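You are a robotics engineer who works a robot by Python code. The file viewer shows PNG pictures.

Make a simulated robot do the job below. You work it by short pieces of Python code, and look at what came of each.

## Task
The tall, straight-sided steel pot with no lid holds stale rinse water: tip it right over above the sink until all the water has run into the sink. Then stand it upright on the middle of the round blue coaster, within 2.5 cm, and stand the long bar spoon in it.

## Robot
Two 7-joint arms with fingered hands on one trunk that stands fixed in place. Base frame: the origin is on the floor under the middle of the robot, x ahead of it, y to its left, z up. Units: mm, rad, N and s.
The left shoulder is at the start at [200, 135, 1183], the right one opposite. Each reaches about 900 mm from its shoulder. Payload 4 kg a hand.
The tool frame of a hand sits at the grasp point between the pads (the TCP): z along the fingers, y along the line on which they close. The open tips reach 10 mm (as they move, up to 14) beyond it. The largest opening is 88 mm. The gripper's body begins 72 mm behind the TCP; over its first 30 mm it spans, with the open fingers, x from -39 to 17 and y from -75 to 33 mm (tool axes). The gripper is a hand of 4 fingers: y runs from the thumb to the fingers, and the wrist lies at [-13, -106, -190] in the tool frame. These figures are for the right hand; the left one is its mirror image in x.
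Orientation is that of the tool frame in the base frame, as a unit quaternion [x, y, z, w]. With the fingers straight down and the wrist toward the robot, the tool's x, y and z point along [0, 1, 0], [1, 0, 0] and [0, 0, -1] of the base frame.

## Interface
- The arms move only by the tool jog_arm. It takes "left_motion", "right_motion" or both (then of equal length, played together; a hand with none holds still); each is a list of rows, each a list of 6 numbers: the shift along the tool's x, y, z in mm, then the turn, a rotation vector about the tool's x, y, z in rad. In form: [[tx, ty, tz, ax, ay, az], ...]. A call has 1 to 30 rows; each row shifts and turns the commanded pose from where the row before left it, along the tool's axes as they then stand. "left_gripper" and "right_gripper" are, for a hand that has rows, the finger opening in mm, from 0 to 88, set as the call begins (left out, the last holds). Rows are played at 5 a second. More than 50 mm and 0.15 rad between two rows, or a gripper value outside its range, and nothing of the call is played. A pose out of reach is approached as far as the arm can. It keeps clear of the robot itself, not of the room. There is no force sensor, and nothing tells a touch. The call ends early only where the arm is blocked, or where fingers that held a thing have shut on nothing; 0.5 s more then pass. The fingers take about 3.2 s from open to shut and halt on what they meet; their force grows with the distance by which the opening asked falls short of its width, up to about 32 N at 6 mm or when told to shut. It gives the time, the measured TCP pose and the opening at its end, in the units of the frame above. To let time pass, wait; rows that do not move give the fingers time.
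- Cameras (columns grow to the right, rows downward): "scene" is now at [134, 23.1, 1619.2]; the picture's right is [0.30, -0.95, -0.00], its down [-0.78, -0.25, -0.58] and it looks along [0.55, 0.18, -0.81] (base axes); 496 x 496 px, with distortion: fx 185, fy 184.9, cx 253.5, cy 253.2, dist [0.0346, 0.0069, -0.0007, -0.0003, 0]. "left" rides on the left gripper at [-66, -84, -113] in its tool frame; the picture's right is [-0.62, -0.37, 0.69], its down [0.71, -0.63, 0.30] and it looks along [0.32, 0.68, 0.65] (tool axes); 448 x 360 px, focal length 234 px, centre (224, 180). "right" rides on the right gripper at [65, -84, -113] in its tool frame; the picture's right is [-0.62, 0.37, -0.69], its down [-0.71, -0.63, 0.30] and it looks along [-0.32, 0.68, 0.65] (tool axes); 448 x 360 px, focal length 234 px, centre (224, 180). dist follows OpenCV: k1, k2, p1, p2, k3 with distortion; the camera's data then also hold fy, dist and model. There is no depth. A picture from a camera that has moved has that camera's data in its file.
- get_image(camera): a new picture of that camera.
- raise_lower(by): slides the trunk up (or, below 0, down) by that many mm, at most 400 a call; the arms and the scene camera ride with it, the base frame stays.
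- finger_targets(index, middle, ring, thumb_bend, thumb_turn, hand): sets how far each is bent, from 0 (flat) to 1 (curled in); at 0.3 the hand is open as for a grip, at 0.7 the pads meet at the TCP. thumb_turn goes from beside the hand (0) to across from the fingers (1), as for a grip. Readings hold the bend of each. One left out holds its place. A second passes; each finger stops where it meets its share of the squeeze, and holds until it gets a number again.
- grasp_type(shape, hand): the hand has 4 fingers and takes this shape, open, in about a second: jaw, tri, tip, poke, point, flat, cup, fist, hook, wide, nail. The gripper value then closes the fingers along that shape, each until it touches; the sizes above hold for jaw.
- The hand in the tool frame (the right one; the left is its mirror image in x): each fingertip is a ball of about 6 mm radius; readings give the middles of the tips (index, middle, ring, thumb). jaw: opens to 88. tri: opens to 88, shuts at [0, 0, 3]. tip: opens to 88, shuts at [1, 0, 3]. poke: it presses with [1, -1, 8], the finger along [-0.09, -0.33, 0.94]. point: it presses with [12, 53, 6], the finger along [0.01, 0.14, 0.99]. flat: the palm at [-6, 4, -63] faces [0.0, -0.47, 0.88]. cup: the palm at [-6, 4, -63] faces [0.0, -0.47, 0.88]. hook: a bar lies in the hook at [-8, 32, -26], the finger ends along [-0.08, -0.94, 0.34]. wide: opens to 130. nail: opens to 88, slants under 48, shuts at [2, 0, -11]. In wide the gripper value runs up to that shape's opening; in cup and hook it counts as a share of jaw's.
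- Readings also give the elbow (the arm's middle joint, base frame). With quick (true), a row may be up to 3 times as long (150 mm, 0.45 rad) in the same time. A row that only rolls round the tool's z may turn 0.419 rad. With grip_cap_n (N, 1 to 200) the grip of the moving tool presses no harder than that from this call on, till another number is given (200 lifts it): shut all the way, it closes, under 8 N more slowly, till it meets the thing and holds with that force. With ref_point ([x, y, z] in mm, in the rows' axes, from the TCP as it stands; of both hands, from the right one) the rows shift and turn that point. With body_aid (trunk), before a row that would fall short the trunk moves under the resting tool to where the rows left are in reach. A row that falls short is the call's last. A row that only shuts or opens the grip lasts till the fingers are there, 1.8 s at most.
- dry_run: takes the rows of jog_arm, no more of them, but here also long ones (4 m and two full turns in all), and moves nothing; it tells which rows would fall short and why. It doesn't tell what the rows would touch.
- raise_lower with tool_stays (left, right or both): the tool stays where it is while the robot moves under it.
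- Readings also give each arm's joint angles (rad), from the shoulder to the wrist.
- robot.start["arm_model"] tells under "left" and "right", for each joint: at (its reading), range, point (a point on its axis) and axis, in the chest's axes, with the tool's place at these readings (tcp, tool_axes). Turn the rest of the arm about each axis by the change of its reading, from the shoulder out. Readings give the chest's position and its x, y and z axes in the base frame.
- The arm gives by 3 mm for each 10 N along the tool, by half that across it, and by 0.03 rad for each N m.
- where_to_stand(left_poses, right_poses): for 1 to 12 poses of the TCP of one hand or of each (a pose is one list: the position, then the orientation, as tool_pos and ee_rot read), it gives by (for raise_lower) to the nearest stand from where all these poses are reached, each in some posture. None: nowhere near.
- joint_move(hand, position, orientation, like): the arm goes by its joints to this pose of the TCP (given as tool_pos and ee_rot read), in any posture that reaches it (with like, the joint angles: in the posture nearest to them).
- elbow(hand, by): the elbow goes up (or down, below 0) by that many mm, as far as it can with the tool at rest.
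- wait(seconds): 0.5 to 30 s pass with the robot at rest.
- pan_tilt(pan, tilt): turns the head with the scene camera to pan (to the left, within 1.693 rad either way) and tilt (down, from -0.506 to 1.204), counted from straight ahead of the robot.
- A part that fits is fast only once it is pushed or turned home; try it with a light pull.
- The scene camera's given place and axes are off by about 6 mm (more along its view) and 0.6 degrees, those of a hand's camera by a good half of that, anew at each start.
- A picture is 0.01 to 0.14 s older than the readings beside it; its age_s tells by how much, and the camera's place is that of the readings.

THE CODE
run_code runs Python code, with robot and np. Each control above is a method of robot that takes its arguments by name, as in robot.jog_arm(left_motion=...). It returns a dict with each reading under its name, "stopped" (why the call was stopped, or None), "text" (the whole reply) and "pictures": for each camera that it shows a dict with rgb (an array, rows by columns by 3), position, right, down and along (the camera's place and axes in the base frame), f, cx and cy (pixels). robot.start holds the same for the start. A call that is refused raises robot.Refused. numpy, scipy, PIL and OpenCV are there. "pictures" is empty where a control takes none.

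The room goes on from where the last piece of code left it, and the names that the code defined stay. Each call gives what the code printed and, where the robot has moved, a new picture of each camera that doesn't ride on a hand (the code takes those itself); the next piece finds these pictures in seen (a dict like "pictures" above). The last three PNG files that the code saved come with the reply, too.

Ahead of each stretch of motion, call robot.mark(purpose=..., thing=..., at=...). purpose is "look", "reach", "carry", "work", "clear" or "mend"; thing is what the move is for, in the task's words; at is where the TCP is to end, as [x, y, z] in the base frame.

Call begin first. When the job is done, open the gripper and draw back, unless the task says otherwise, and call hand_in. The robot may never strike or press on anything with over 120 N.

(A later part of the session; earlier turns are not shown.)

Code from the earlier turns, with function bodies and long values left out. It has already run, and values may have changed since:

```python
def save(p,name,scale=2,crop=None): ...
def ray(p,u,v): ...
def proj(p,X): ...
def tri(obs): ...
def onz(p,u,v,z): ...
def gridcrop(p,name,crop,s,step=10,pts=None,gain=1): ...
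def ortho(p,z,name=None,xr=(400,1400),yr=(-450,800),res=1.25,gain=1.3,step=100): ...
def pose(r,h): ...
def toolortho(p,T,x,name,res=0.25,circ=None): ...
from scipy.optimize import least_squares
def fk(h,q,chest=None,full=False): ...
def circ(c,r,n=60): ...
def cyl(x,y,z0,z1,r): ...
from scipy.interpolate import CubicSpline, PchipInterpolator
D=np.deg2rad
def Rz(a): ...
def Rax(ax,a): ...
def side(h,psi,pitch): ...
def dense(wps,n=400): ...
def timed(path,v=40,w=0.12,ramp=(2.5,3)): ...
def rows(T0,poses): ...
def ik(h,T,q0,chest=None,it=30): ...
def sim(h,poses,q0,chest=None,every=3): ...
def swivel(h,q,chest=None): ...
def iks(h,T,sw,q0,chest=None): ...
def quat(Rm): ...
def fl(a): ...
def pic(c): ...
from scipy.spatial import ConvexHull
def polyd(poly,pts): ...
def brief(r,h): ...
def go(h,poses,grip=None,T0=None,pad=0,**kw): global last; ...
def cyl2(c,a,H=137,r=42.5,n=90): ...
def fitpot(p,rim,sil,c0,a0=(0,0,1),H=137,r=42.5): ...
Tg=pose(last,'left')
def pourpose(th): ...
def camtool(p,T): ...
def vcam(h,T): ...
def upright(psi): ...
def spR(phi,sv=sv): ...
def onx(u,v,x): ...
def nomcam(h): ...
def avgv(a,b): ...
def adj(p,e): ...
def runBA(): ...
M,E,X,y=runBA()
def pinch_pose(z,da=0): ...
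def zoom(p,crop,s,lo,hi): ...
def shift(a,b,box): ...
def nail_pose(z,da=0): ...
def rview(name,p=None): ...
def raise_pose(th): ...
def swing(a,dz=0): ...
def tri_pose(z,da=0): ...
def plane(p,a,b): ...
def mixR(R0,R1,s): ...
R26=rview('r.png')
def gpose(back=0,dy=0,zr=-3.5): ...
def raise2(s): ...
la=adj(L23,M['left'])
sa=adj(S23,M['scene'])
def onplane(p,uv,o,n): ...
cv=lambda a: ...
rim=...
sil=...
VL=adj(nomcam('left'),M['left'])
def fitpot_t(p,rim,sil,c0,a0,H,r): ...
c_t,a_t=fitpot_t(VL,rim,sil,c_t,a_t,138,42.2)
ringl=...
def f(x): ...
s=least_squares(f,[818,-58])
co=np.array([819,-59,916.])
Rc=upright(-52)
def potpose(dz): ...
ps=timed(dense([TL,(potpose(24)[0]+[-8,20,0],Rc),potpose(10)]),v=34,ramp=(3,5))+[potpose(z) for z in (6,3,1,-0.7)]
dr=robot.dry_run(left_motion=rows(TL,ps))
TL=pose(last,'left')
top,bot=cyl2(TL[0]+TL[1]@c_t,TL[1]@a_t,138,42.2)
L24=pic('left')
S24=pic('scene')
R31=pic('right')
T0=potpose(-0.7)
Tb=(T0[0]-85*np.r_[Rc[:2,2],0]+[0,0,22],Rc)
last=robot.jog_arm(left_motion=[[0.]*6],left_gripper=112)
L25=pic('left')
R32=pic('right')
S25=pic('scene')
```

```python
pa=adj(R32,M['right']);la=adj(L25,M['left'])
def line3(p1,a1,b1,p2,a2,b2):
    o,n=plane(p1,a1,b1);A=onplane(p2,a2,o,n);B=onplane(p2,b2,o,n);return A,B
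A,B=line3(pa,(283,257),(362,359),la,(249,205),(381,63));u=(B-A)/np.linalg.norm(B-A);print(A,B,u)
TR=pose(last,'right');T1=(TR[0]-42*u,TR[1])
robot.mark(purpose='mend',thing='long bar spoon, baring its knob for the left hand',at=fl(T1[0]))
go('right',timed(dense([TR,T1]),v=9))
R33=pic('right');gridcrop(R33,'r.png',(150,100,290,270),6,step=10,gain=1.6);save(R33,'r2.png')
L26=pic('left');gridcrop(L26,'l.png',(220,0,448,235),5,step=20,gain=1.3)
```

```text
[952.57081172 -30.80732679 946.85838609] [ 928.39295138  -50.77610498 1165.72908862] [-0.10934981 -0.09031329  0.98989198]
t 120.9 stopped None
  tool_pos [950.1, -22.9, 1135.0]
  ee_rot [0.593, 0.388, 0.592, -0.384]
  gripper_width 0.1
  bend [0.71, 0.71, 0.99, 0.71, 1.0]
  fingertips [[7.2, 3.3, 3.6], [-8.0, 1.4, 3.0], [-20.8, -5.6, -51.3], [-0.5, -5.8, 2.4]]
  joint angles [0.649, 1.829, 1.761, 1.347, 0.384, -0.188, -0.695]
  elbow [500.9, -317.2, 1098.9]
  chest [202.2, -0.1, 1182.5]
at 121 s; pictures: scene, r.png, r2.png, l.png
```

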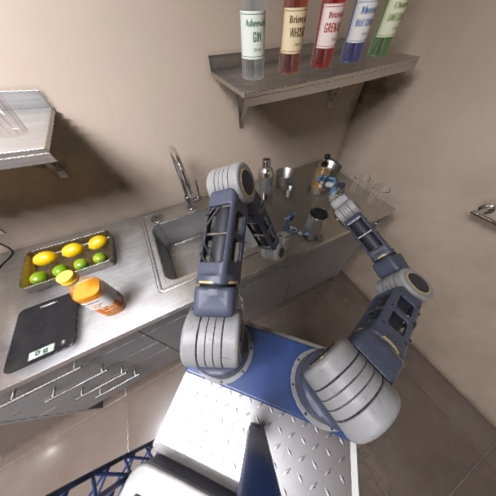

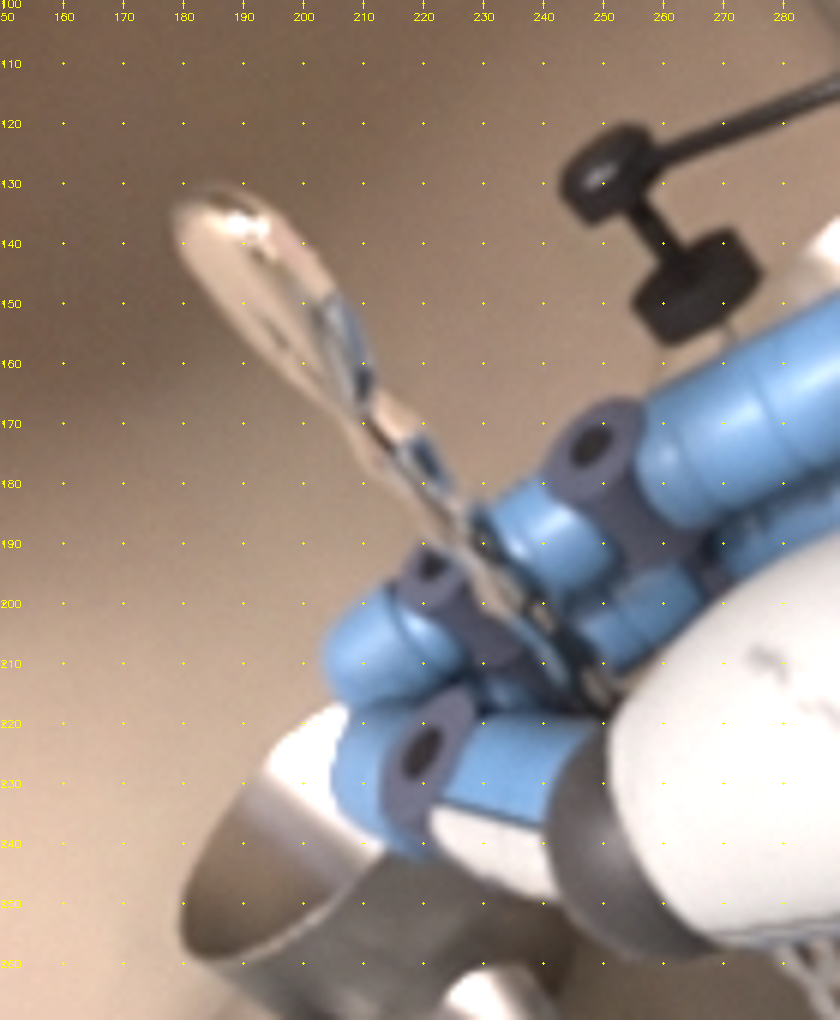

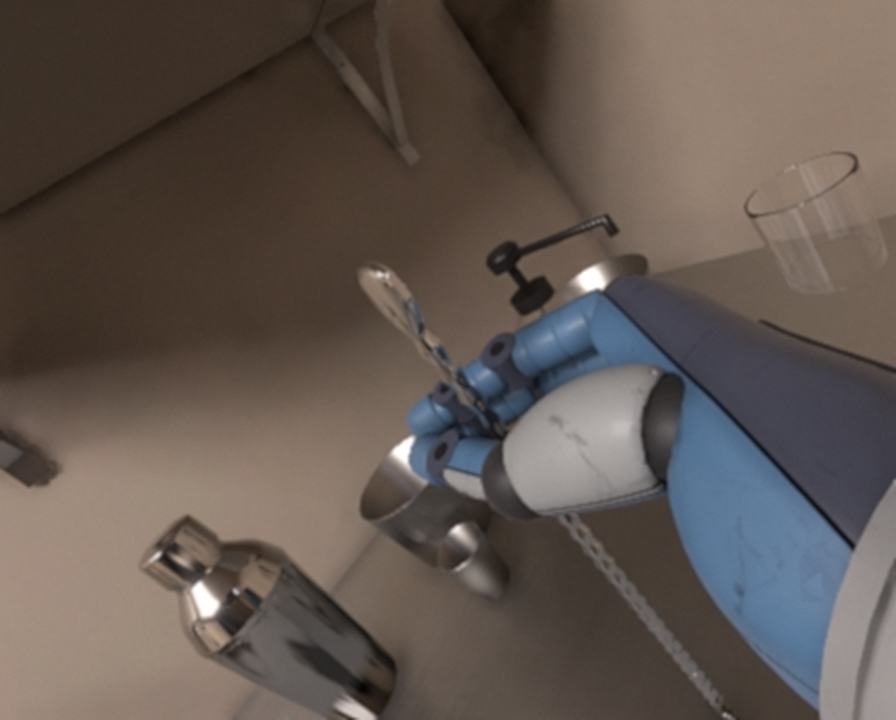

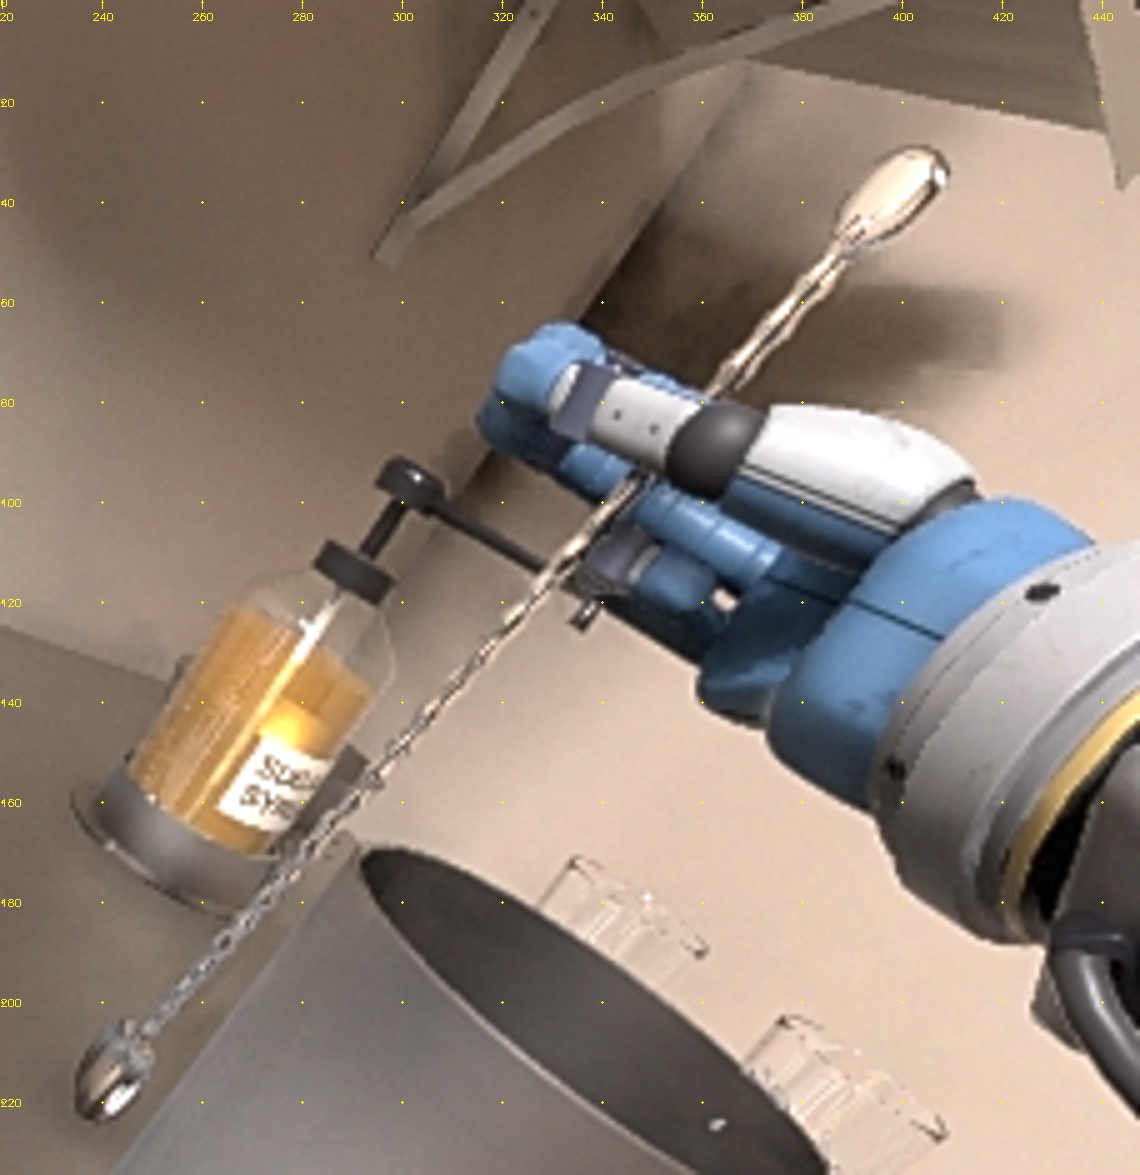

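```python
pa=adj(R33,M['right']);la=adj(L26,M['left'])
topP,e=tri([(pa,183,133),(la,407,30.5)]);baseP,e2=tri([(pa,209,168),(la,388,49)]);print(topP,e,baseP,e2)
A,B=line3(pa,(212,171),(360,355),la,(249.5,205),(388,49));u=(B-A)/np.linalg.norm(B-A);print(A,B,u)
p32=adj(R32,M['right']);e1_,e2_=onz(p32,231,201.5,1190),onz(p32,250,205,1190);print(e1_,e2_,np.rad2deg(np.arctan2(*(e1_-e2_)[[1,0]])))
def knobR(head,p,u=u):
    N=np.array([np.cos(D(head)),np.sin(D(head)),0]);N-=(N@u)*u;N/=np.linalg.norm(N);w=np.cross(u,N)
    z=-u*np.sin(D(p))+w*np.cos(D(p));return np.stack([np.cross(N,z),N,z],1)
KP=topP-9*u
for p in (70,80,90):
    Rk=knobR(-37,p);Pk=KP-Rk@[-0.5,0,2];w=Pk+Rk@[13,-106,-190];print(p,Rk[:,2].round(2),'wrist',w.round(),np.linalg.norm(w-[201,135,1183]).round(),'cam',(Pk+Rk@[-66,-84,-113]).round(),'rcam',pa['position'].round())
Rk=knobR(-37,82);Pk=KP-Rk@[-0.5,0,2];Hk=(Pk-32*Rk[:,2],Rk)
TL=pose(last,'left')
ps=timed(dense([TL,(TL[0]+[-5,25,70],mixR(TL[1],Rk,.15)),(np.array([835,30,1225.]),mixR(TL[1],Rk,.7)),Hk]),v=35,w=0.11)
print(len(ps),robot.dry_run(left_motion=rows(TL,ps+[(Pk,Rk)]))['text']);q=sim('left',ps,last['left_joint angles'],every=2)
q0=np.array(last['left_joint angles'])
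for sw in (0,20):
    q1,e=iks('left',Hk,sw,[0,0.8,0,0.9,0,1,0.3]);print(q1.round(2),e)
    for s in np.linspace(0,1,9):
        T,p=fk('left',q0+s*(q1-q0),None,True);print(T[0].round(),T[1][:,2].round(2),p[3].round(),p[5].round())
```

```text
[ 927.2  -51.4 1195.8] [0.3, 0.3] [ 928.3  -48.7 1176.6] [1.3, 1.3]
[953.06503073 -31.62908911 946.91479794] [ 931.46062605  -48.74517981 1178.52845764] [-0.09262421 -0.07338153  0.99299341]
[ 941.87870444  -43.01980102 1190.        ] [ 926.39309589  -55.8866044  1190.        ] 39.72277887744115
70 [ 0.29  0.34 -0.89] wrist [ 795.  -42. 1361.] 645.0 cam [ 793.  -86. 1258.] rcam [ 828.  -87. 1203.]
80 [ 0.2   0.21 -0.96] wrist [ 814.  -17. 1372.] 659.0 cam [ 801.  -74. 1276.] rcam [ 828.  -87. 1203.]
90 [ 0.09  0.07 -0.99] wrist [ 834.   10. 1376.] 673.0 cam [ 811.  -60. 1291.] rcam [ 828.  -87. 1203.]
21 every row is in reach
left fingertips at the last pose, as now bent (base frame): [[972.0, -92.0, 1194.0], [981.0, -80.0, 1196.0], [988.0, -70.0, 1203.0], [876.0, -13.0, 1192.0]]
0 [ 774.    5. 1024.] [ 0.28  1.04  0.46  2.11 -0.22 -1.3   1.05] err 0.0 elb [ 519.  208. 1337.] wr [ 574.   89. 1044.]
2 [ 770.   23. 1068.] [ 0.32  0.85  0.42  2.16 -0.3  -1.14  1.03] err 0.0 elb [ 484.  211. 1395.] wr [ 578.  120. 1101.]
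4 [ 771.   28. 1109.] [ 0.33  0.68  0.39  2.15 -0.4  -0.92  1.  ] err 0.0 elb [ 444.  203. 1441.] wr [ 589.  136. 1162.]
6 [ 778.   29. 1147.] [ 0.34  0.56  0.39  2.08 -0.55 -0.69  1.01] err 0.0 elb [ 412.  194. 1471.] wr [ 608.  143. 1221.]
8 [ 790.   30. 1181.] [ 0.38  0.49  0.45  1.95 -0.81 -0.45  1.1 ] err 0.0 elb [ 391.  193. 1485.] wr [ 632.  144. 1277.]
10 [ 807.   30. 1208.] [ 0.52  0.52  0.68  1.8  -1.34 -0.19  1.41] err 0.0 elb [ 389.  216. 1481.] wr [ 660.  140. 1326.]
12 [ 825.   30. 1223.] [ 0.25  0.49  0.36  1.63 -2.1  -0.3   2.09] err 0.0 elb [ 396.  171. 1485.] wr [ 690.  130. 1361.]
14 [ 846.   26. 1225.] [ 0.04  0.53  0.12  1.46 -2.4  -0.42  2.28] err 0.0 elb [ 414.  138. 1475.] wr [ 721.  111. 1381.]
16 [ 876.   -3. 1224.] [-0.16  0.65 -0.06  1.21 -2.64 -0.56  2.42] err 0.0 elb [ 443.   97. 1448.] wr [ 759.   63. 1395.]
18 [ 910.  -42. 1222.] [-0.29  0.83 -0.18  0.85 -2.8  -0.75  2.52] err 0.0 elb [ 481.   58. 1399.] wr [ 798.    5. 1402.]
20 [ 922.  -57. 1220.] [-0.31  0.94 -0.21  0.65 -2.84 -0.86  2.55] err 0.0 elb [ 499.   47. 1368.] wr [ 812.  -18. 1403.]
[-0.24  0.93  0.    0.65  0.08  0.85 -0.52] 2.952093565950048e-15
[ 772.    3. 1020.] [ 0.61 -0.77 -0.17] [ 523.  207. 1330.] [ 572.   86. 1037.]
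[821.  -1. 999.] [ 0.55 -0.72 -0.41] [ 524.  188. 1335.] [ 627.   84. 1048.]
[865.  -1. 992.] [ 0.48 -0.62 -0.61] [ 525.  169. 1340.] [ 680.   81. 1072.]
[ 902.    0. 1000.] [ 0.41 -0.49 -0.77] [ 524.  150. 1344.] [ 727.   75. 1107.]
[ 930.   -2. 1024.] [ 0.33 -0.35 -0.88] [ 522.  131. 1349.] [ 767.   64. 1152.]
[ 948.   -8. 1060.] [ 0.26 -0.2  -0.94] [ 519.  112. 1354.] [ 798.   49. 1207.]
[ 953.  -20. 1107.] [ 0.21 -0.06 -0.98] [ 514.   94. 1359.] [ 816.   30. 1269.]
[ 945.  -37. 1161.] [ 0.18  0.07 -0.98] [ 508.   77. 1364.] [ 821.    7. 1335.]
[ 922.  -57. 1220.] [ 0.17  0.18 -0.97] [ 502.   60. 1368.] [ 812.  -18. 1403.]
[-0.12  0.95  0.41  0.65 -0.35  0.87 -0.37] 2.1369962313127816e-10
[ 772.    3. 1020.] [ 0.61 -0.77 -0.17] [ 523.  207. 1330.] [ 572.   86. 1037.]
[ 817.  -24. 1012.] [ 0.52 -0.77 -0.36] [ 524.  191. 1335.] [ 628.   74. 1054.]
[ 857.  -45. 1014.] [ 0.43 -0.72 -0.55] [ 524.  176. 1339.] [ 680.   62. 1081.]
[ 891.  -59. 1026.] [ 0.36 -0.61 -0.71] [ 524.  160. 1343.] [ 725.   48. 1119.]
[ 917.  -68. 1049.] [ 0.29 -0.47 -0.83] [ 522.  144. 1348.] [ 763.   33. 1165.]
[ 934.  -71. 1081.] [ 0.25 -0.31 -0.92] [ 520.  128. 1352.] [ 792.   18. 1219.]
[ 942.  -70. 1121.] [ 0.22 -0.13 -0.97] [ 517.  113. 1356.] [ 810.    4. 1278.]
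[ 938.  -65. 1169.] [ 0.19  0.03 -0.98] [ 514.   98. 1360.] [ 817.   -8. 1340.]
[ 922.  -57. 1220.] [ 0.17  0.18 -0.97] [ 509.   83. 1364.] [ 812.  -18. 1403.]
at 121 s; pictures: scene
```

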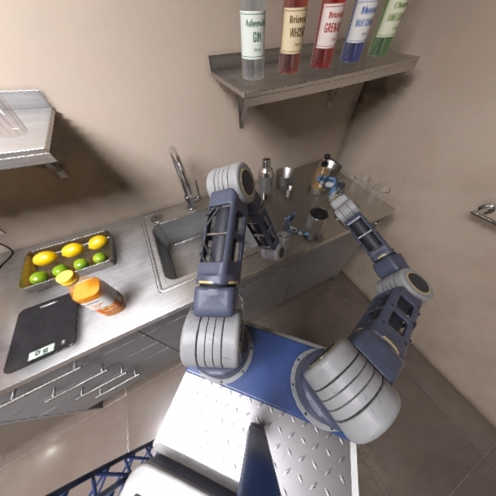

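```python
topP=np.array([928.3,-50.8,1196.]);KP=topP-9*u
Rk=knobR(-42,82);Pk=KP-Rk@[-0.5,0,2];Hk=(Pk-32*Rk[:,2],Rk)
q1,e=iks('left',Hk,10,[0,0.8,0,0.9,0,1,0.3]);print(q1.round(2))
qv=np.array([0.2,0.55,0.33,1.75,-0.18,-0.1,0.3])
cs=CubicSpline([0,.52,1],[q0,qv,q1])
F0=fk('left',q0);path=[]
for s in np.linspace(0,1,300):
    T=fk('left',cs(s));path.append((T[0]+(1-s)*(TL[0]-F0[0]),mixR(np.eye(3),TL[1]@F0[1].T,1-s)@T[1]))
ps=timed(path,v=36,w=0.11);TR=pose(last,'right')
for p,Rn in ps:
    pts=np.array([[0,55,8],[0,-57,8],[30,20,-25],[39,0,-60],[-66,-84,-113]])@Rn.T+p
    dp=np.hypot(np.maximum(0,np.linalg.norm(pts[:,:2]-[822,-58],axis=1)-42),np.maximum(0,pts[:,2]-1054)).min()
    ds=np.linalg.norm(pts[:,None]-np.array([topP-u*x for x in range(0,290,10)]+[TR[0]])[None],axis=2).min()
    print(p.round(),Rn[:,2].round(2),'pot',round(dp),'spoon',round(ds),'rcam',np.linalg.norm(pts-pa['position'],axis=1).min().round())
Rv=knobR(-42,82,np.array([0,0,1.]))
print(robot.dry_run(left_motion=rows(TL,ps+[(Pk,Rk),(Pk+[0,0,25],Rv),(np.array([850,25,1300.]),Rv),(np.array([830,-20,1355.]),Rv),(np.array([822,-58,1355.]),Rv),(np.array([822,-58,1200.]),Rv),(np.array([880,0,1180.]),Rv)]))['text'])
```

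```text
[-0.17  0.96  0.2   0.59 -0.05  0.9  -0.58]
[ 776.    3. 1021.] [ 0.61 -0.77 -0.19] pot 47 spoon 139 rcam 213.0
[ 779.    5. 1030.] [ 0.59 -0.77 -0.24] pot 46 spoon 136 rcam 207.0
[ 783.   10. 1042.] [ 0.56 -0.76 -0.32] pot 45 spoon 132 rcam 198.0
[ 787.   14. 1054.] [ 0.53 -0.74 -0.41] pot 45 spoon 130 rcam 190.0
[ 790.   20. 1065.] [ 0.51 -0.71 -0.49] pot 46 spoon 128 rcam 184.0
[ 794.   25. 1075.] [ 0.48 -0.67 -0.56] pot 49 spoon 127 rcam 179.0
[ 799.   31. 1086.] [ 0.45 -0.63 -0.64] pot 53 spoon 126 rcam 175.0
[ 804.   38. 1097.] [ 0.42 -0.57 -0.7 ] pot 60 spoon 123 rcam 171.0
[ 810.   43. 1108.] [ 0.4  -0.51 -0.76] pot 68 spoon 118 rcam 169.0
[ 816.   49. 1120.] [ 0.37 -0.45 -0.82] pot 77 spoon 113 rcam 167.0
[ 824.   53. 1134.] [ 0.34 -0.38 -0.86] pot 88 spoon 109 rcam 165.0
[ 833.   55. 1148.] [ 0.31 -0.31 -0.9 ] pot 100 spoon 105 rcam 160.0
[ 843.   56. 1162.] [ 0.28 -0.24 -0.93] pot 112 spoon 100 rcam 155.0
[ 854.   54. 1177.] [ 0.25 -0.17 -0.95] pot 125 spoon 97 rcam 152.0
[ 866.   49. 1191.] [ 0.22 -0.11 -0.97] pot 137 spoon 92 rcam 148.0
[ 878.   41. 1204.] [ 0.2  -0.05 -0.98] pot 147 spoon 80 rcam 141.0
[ 890.   29. 1214.] [ 0.18  0.01 -0.98] pot 156 spoon 68 rcam 134.0
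[ 901.   15. 1221.] [ 0.17  0.05 -0.98] pot 162 spoon 56 rcam 126.0
[ 910.   -3. 1225.] [ 0.17  0.1  -0.98] pot 165 spoon 47 rcam 117.0
[ 917.  -23. 1226.] [ 0.17  0.13 -0.98] pot 166 spoon 44 rcam 107.0
[ 921.  -41. 1224.] [ 0.18  0.16 -0.97] pot 163 spoon 49 rcam 98.0
[ 923.  -52. 1221.] [ 0.18  0.17 -0.97] pot 161 spoon 55 rcam 92.0
[ 923.  -56. 1220.] [ 0.18  0.18 -0.97] pot 160 spoon 58 rcam 90.0
left hand would fall short: row 25 (row 25: the arm is stretched; short by 4.0 mm and 0.017 rad; another posture of the arm reaches the last pose; with body_aid the robot looks for a place from which the rows are in reach)
left fingertips at the last pose, as now bent (base frame): [[921.0, -44.0, 1184.0], [930.0, -34.0, 1185.0], [939.0, -24.0, 1190.0], [832.0, 42.0, 1186.0]]
at 121 s; pictures: scene
```

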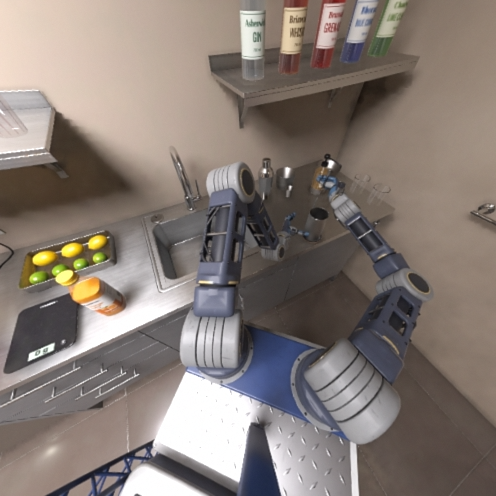

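```python
robot.mark(purpose='reach',thing='long bar spoon, flat end knob',at=fl(Pk))
last=robot.grasp_type(shape='tip',hand='left')
go('left',ps,grip=22,T0=TL)
def both():
    t,Rm=pose(last,'left');tp=(np.array(last['left_fingertips'])@Rm.T+t)[[0,3]];pts=np.vstack([tp,[topP-u*x for x in (0,9,20,40,60,100,150,200,250,288)]])
    l,r_=pic('left'),pic('right');print('tips',tp.round(1),'knob in tool',(Rm.T@(KP-t)).round(1))
    gridcrop(adj(l,M['left']),'l.png',(140,150,340,330),5,step=20,gain=1.4,pts=pts)
    gridcrop(adj(r_,M['right']),'r.png',(90,20,290,230),5,step=20,gain=1.4,pts=pts);return l,r_
L27,R34=both()
```

```text
t 128.2 stopped None
  tool_pos [921.9, -53.7, 1218.2]
  ee_rot [0.905, 0.407, 0.119, -0.043]
  gripper_width 20.6
  bend [0.59, 0.93, 0.95, 0.61, 1.0]
  fingertips [[-0.3, 17.4, 3.3], [6.9, -3.4, -40.5], [21.4, -6.0, -46.0], [-0.1, -17.6, 2.4]]
  joint angles [-0.009, 0.997, 0.747, 0.648, -0.623, 0.925, -0.374]
  elbow [516.7, 109.2, 1355.1]
  chest [202.3, -0.3, 1182.5]
tips [[ 935.3  -64.9 1215.3]
 [ 909.1  -41.6 1215.5]] knob in tool [-0.6  2.4 32.1]
at 128 s; pictures: scene, l.png, r.png
```

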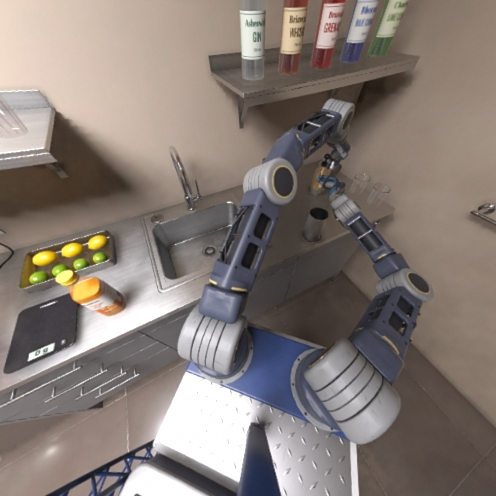

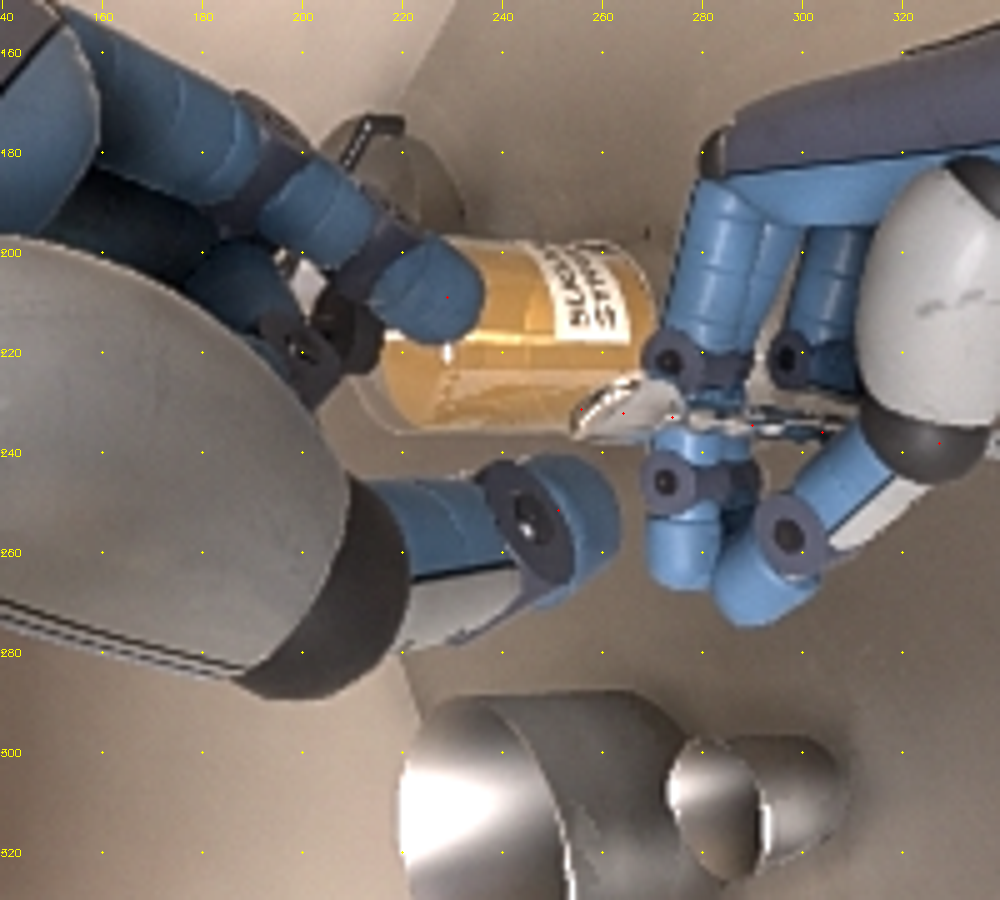

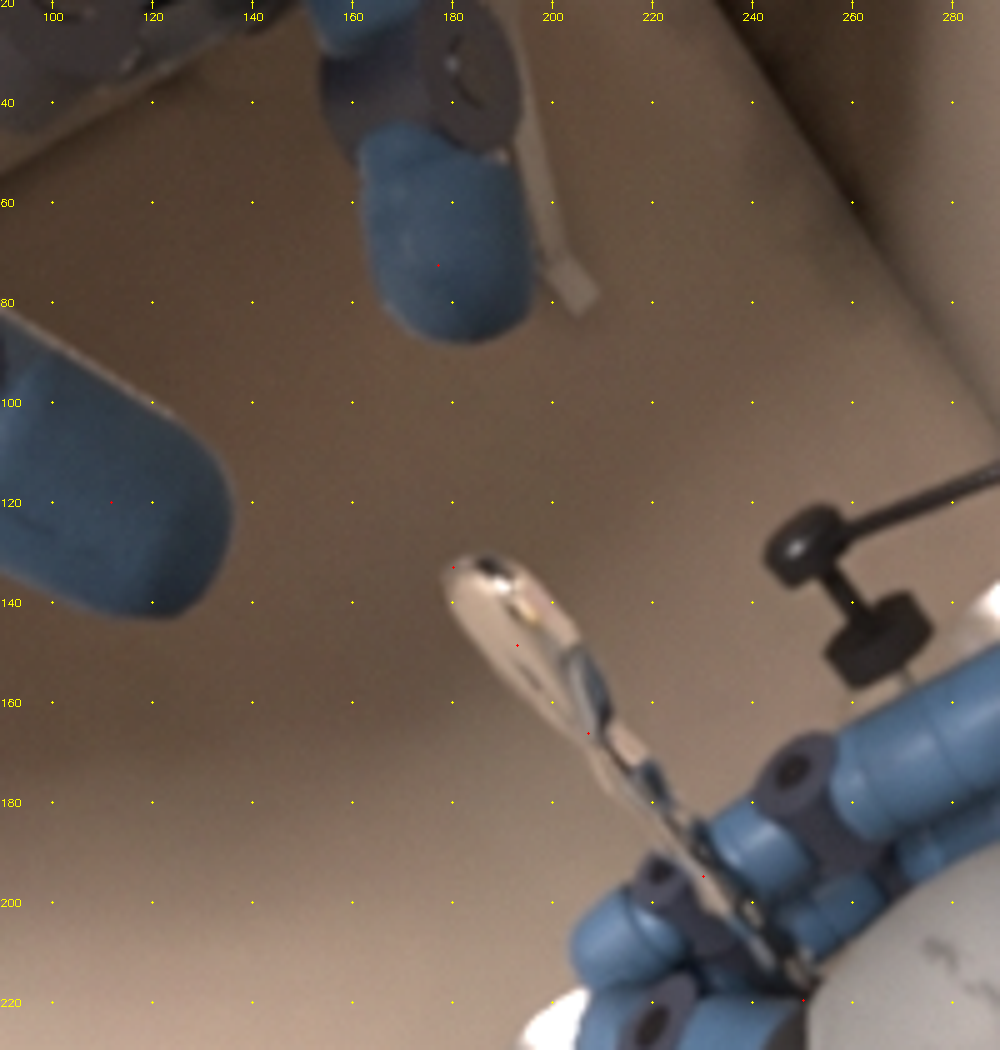

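```python
print(tri([(adj(L27,M['left']),264,231.3),(adj(R34,M['right']),194,148.5),(adj(L26,M['left']),398.5,38.5)]),KP)
TL=pose(last,'left');T0=((TL[0]+Hk[0])/2,TL[1])
go('left',timed(dense([T0,(Pk,Rk)]),v=10),T0=T0,grip=16)
L28,R35=both()
```

```text
(array([ 928.7,  -50.5, 1187.7]), [0.4, 0.9, 1.0]) [ 929.13361786  -50.13956621 1187.06305933]
t 129.9 stopped None
  tool_pos [930.5, -48.6, 1188.6]
  ee_rot [0.906, 0.403, 0.122, -0.042]
  gripper_width 16.6
  bend [0.63, 0.93, 0.95, 0.63, 1.0]
  fingertips [[0.1, 13.1, 2.9], [6.9, -3.4, -40.5], [21.4, -6.0, -46.0], [-0.2, -14.9, 3.0]]
  joint angles [0.01, 1.023, 0.737, 0.696, -0.627, 0.852, -0.38]
  elbow [520.4, 111.6, 1346.5]
  chest [202.3, -0.3, 1182.5]
tips [[ 940.8  -56.8 1186.1]
 [ 919.9  -38.2 1185.3]] knob in tool [-2.4 -0.   1. ]
at 130 s; pictures: scene, l.png, r.png
```

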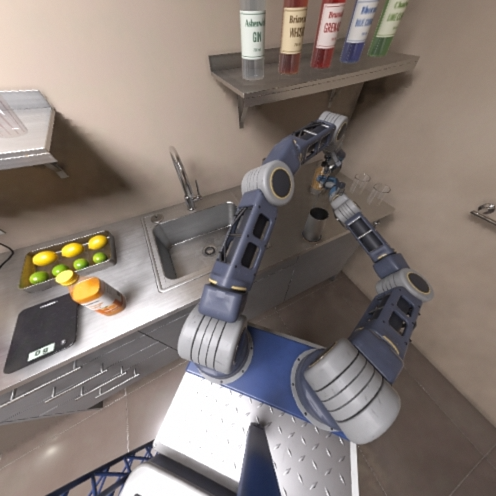

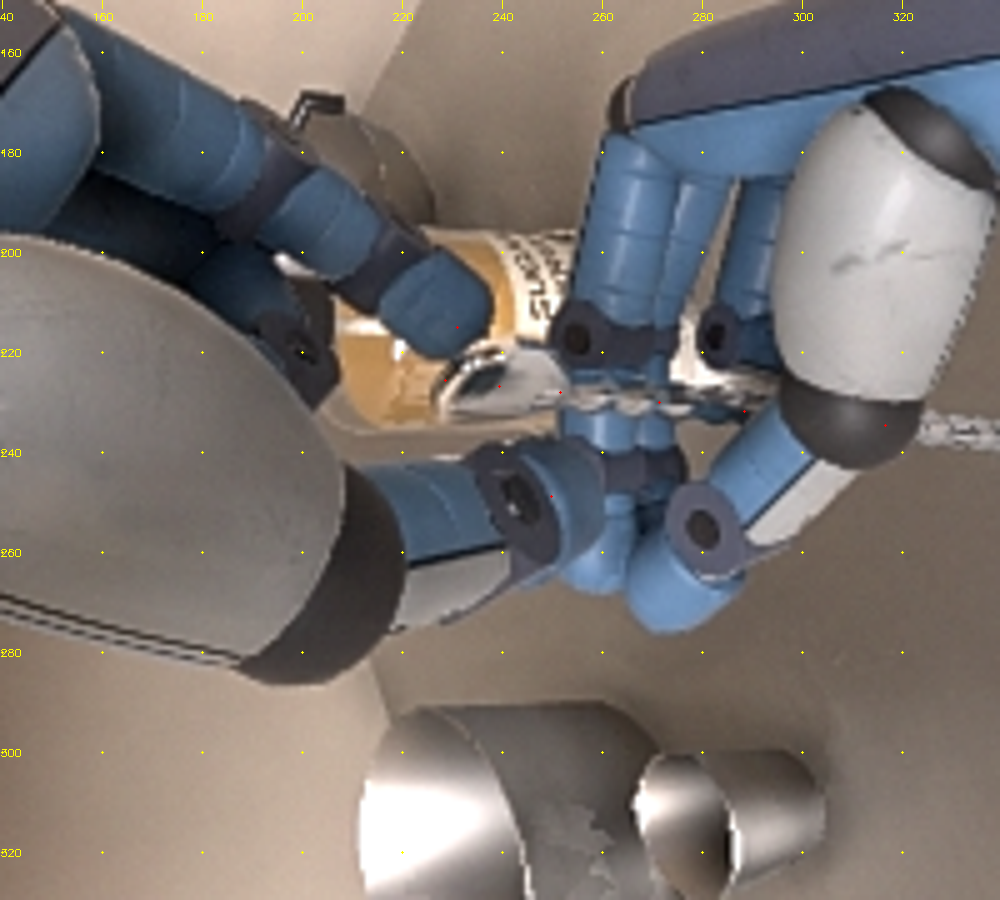

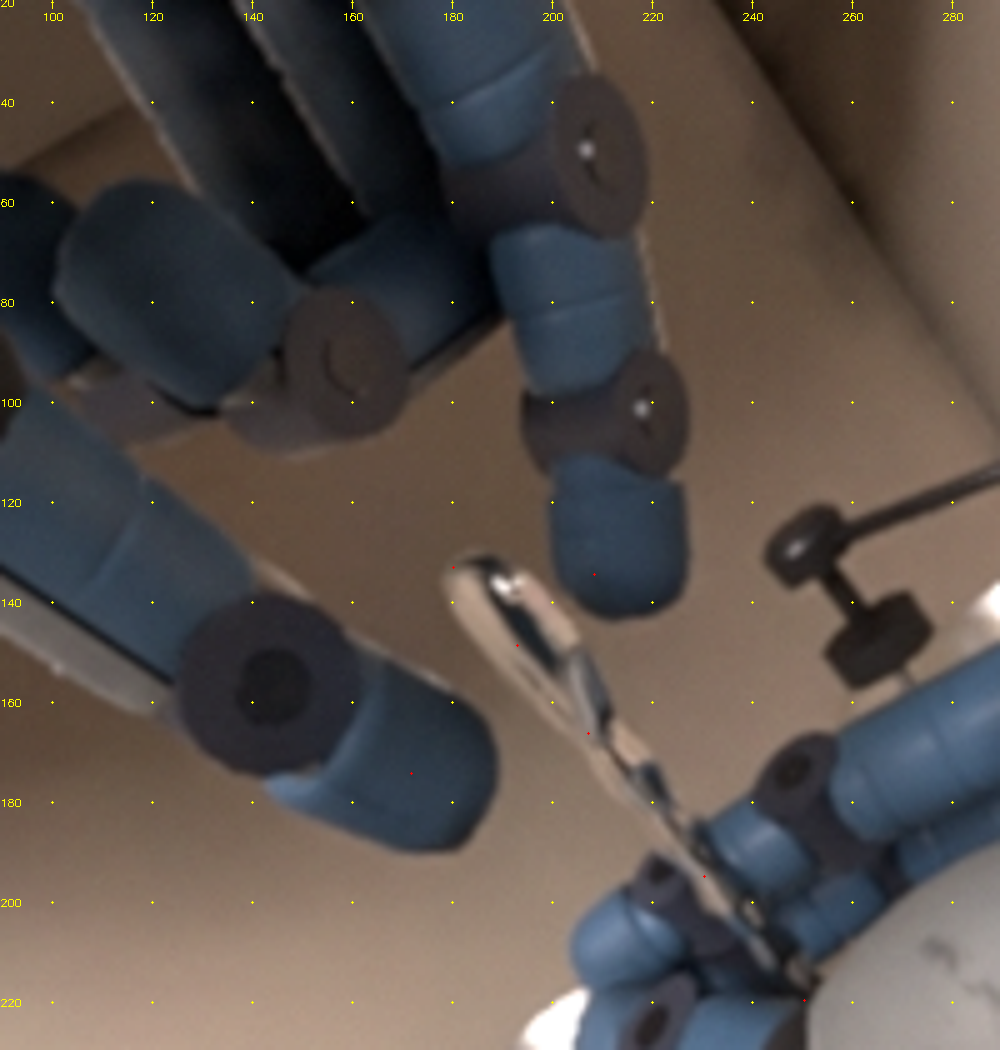

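```python
last=robot.jog_arm(left_motion=[[-1.,0,0,0,0,0]]+[[0.]*6]*7,left_gripper=0,grip_cap_n=6);brief(last,'left')
Tk=(Pk-Rk[:,0],Rk)
L29,R36=both()
```

```text
t 131.7 stopped None
  tool_pos [928.3, -50.4, 1188.1]
  ee_rot [0.906, 0.403, 0.122, -0.042]
  gripper_width 0.1
  bend [0.68, 0.99, 1.0, 0.7, 1.0]
  fingertips [[-2.0, 2.8, 2.5], [7.3, -2.4, -47.5], [20.9, -5.7, -53.6], [0.1, -8.1, 3.3]]
  joint angles [0.014, 1.018, 0.735, 0.71, -0.627, 0.845, -0.375]
  elbow [523.7, 113.2, 1351.1]
  chest [202.3, -0.3, 1182.5]
tips [[ 929.6  -53.3 1185.2]
 [ 923.   -44.3 1184.8]] knob in tool [0.5 0.4 1.2]
at 132 s; pictures: scene, l.png, r.png
```

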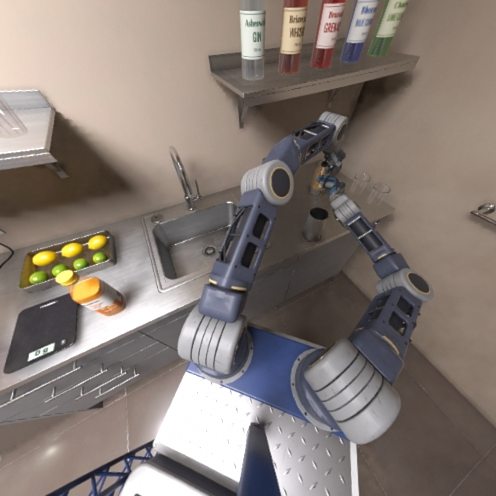

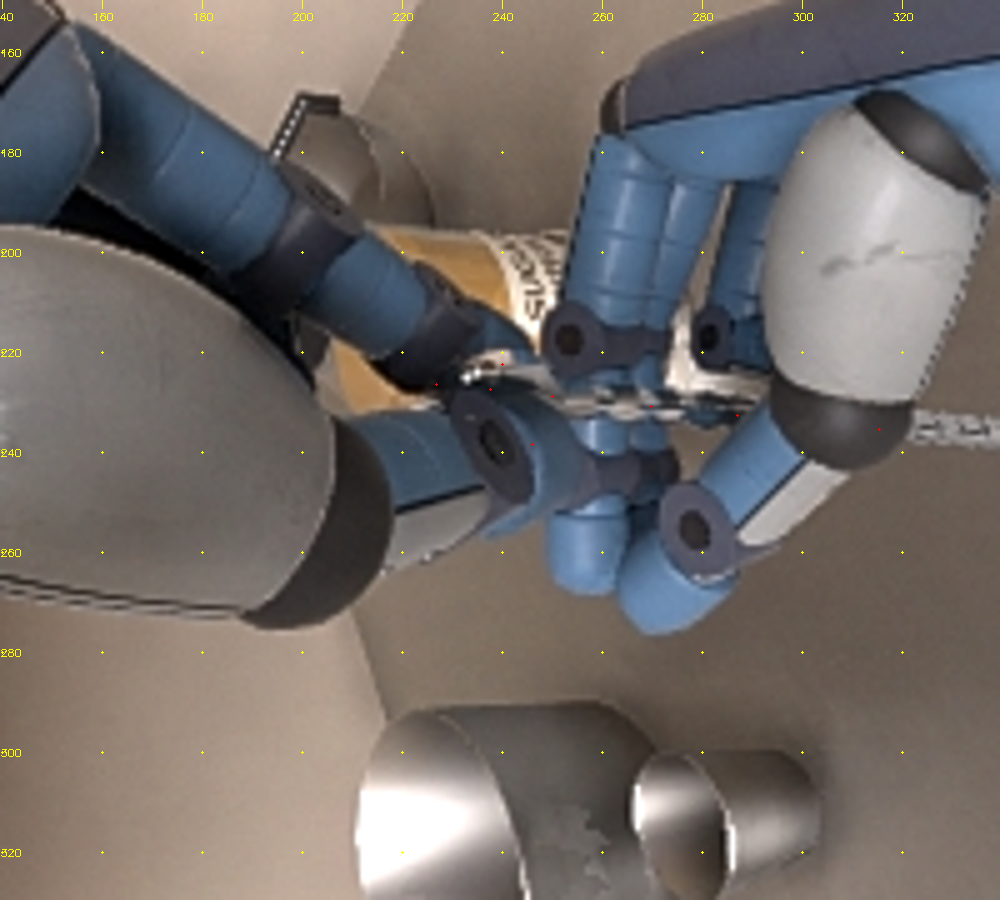

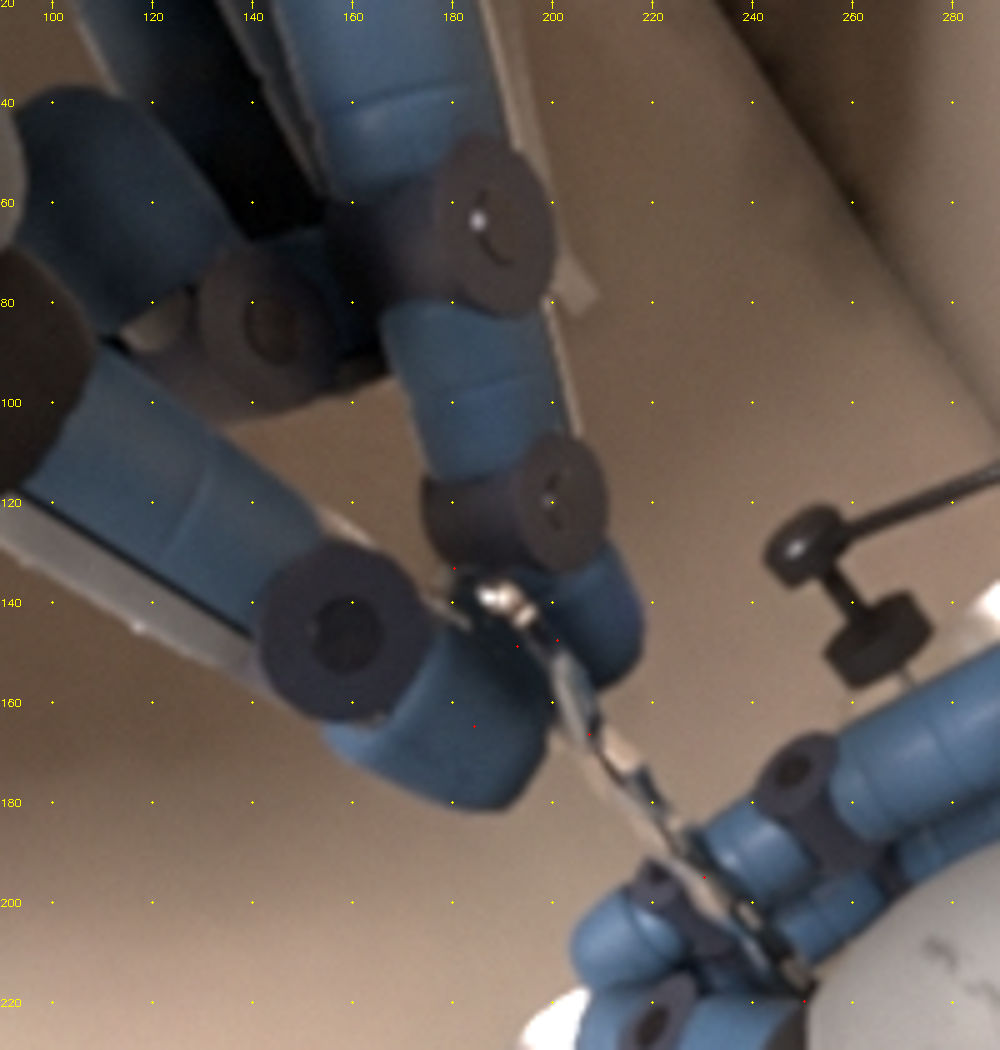

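```python
Tk1=(Tk[0]+15*u,Rk)
robot.mark(purpose='carry',thing='long bar spoon',at=fl(Tk1[0]))
go('left',timed(dense([Tk,Tk1]),v=5),T0=Tk)
topP=topP+15*u;KP=KP+15*u
L30,R37=both();save(R37,'r2.png')
```

```text
t 133.2 stopped None
  tool_pos [928.1, -51.5, 1204.4]
  ee_rot [0.907, 0.402, 0.121, -0.041]
  gripper_width 0.1
  bend [0.68, 1.0, 1.0, 0.7, 1.0]
  fingertips [[-2.0, 2.8, 2.5], [6.6, -1.3, -48.7], [20.7, -3.1, -55.1], [0.1, -8.1, 3.3]]
  joint angles [-0.003, 1.016, 0.738, 0.656, -0.618, 0.894, -0.391]
  elbow [519.7, 108.0, 1350.0]
  chest [202.3, -0.3, 1182.5]
tips [[ 929.3  -54.4 1201.5]
 [ 922.8  -45.4 1201. ]] knob in tool [-0.7 -0.5  2.3]
at 133 s; pictures: scene, l.png, r.png, r2.png
```

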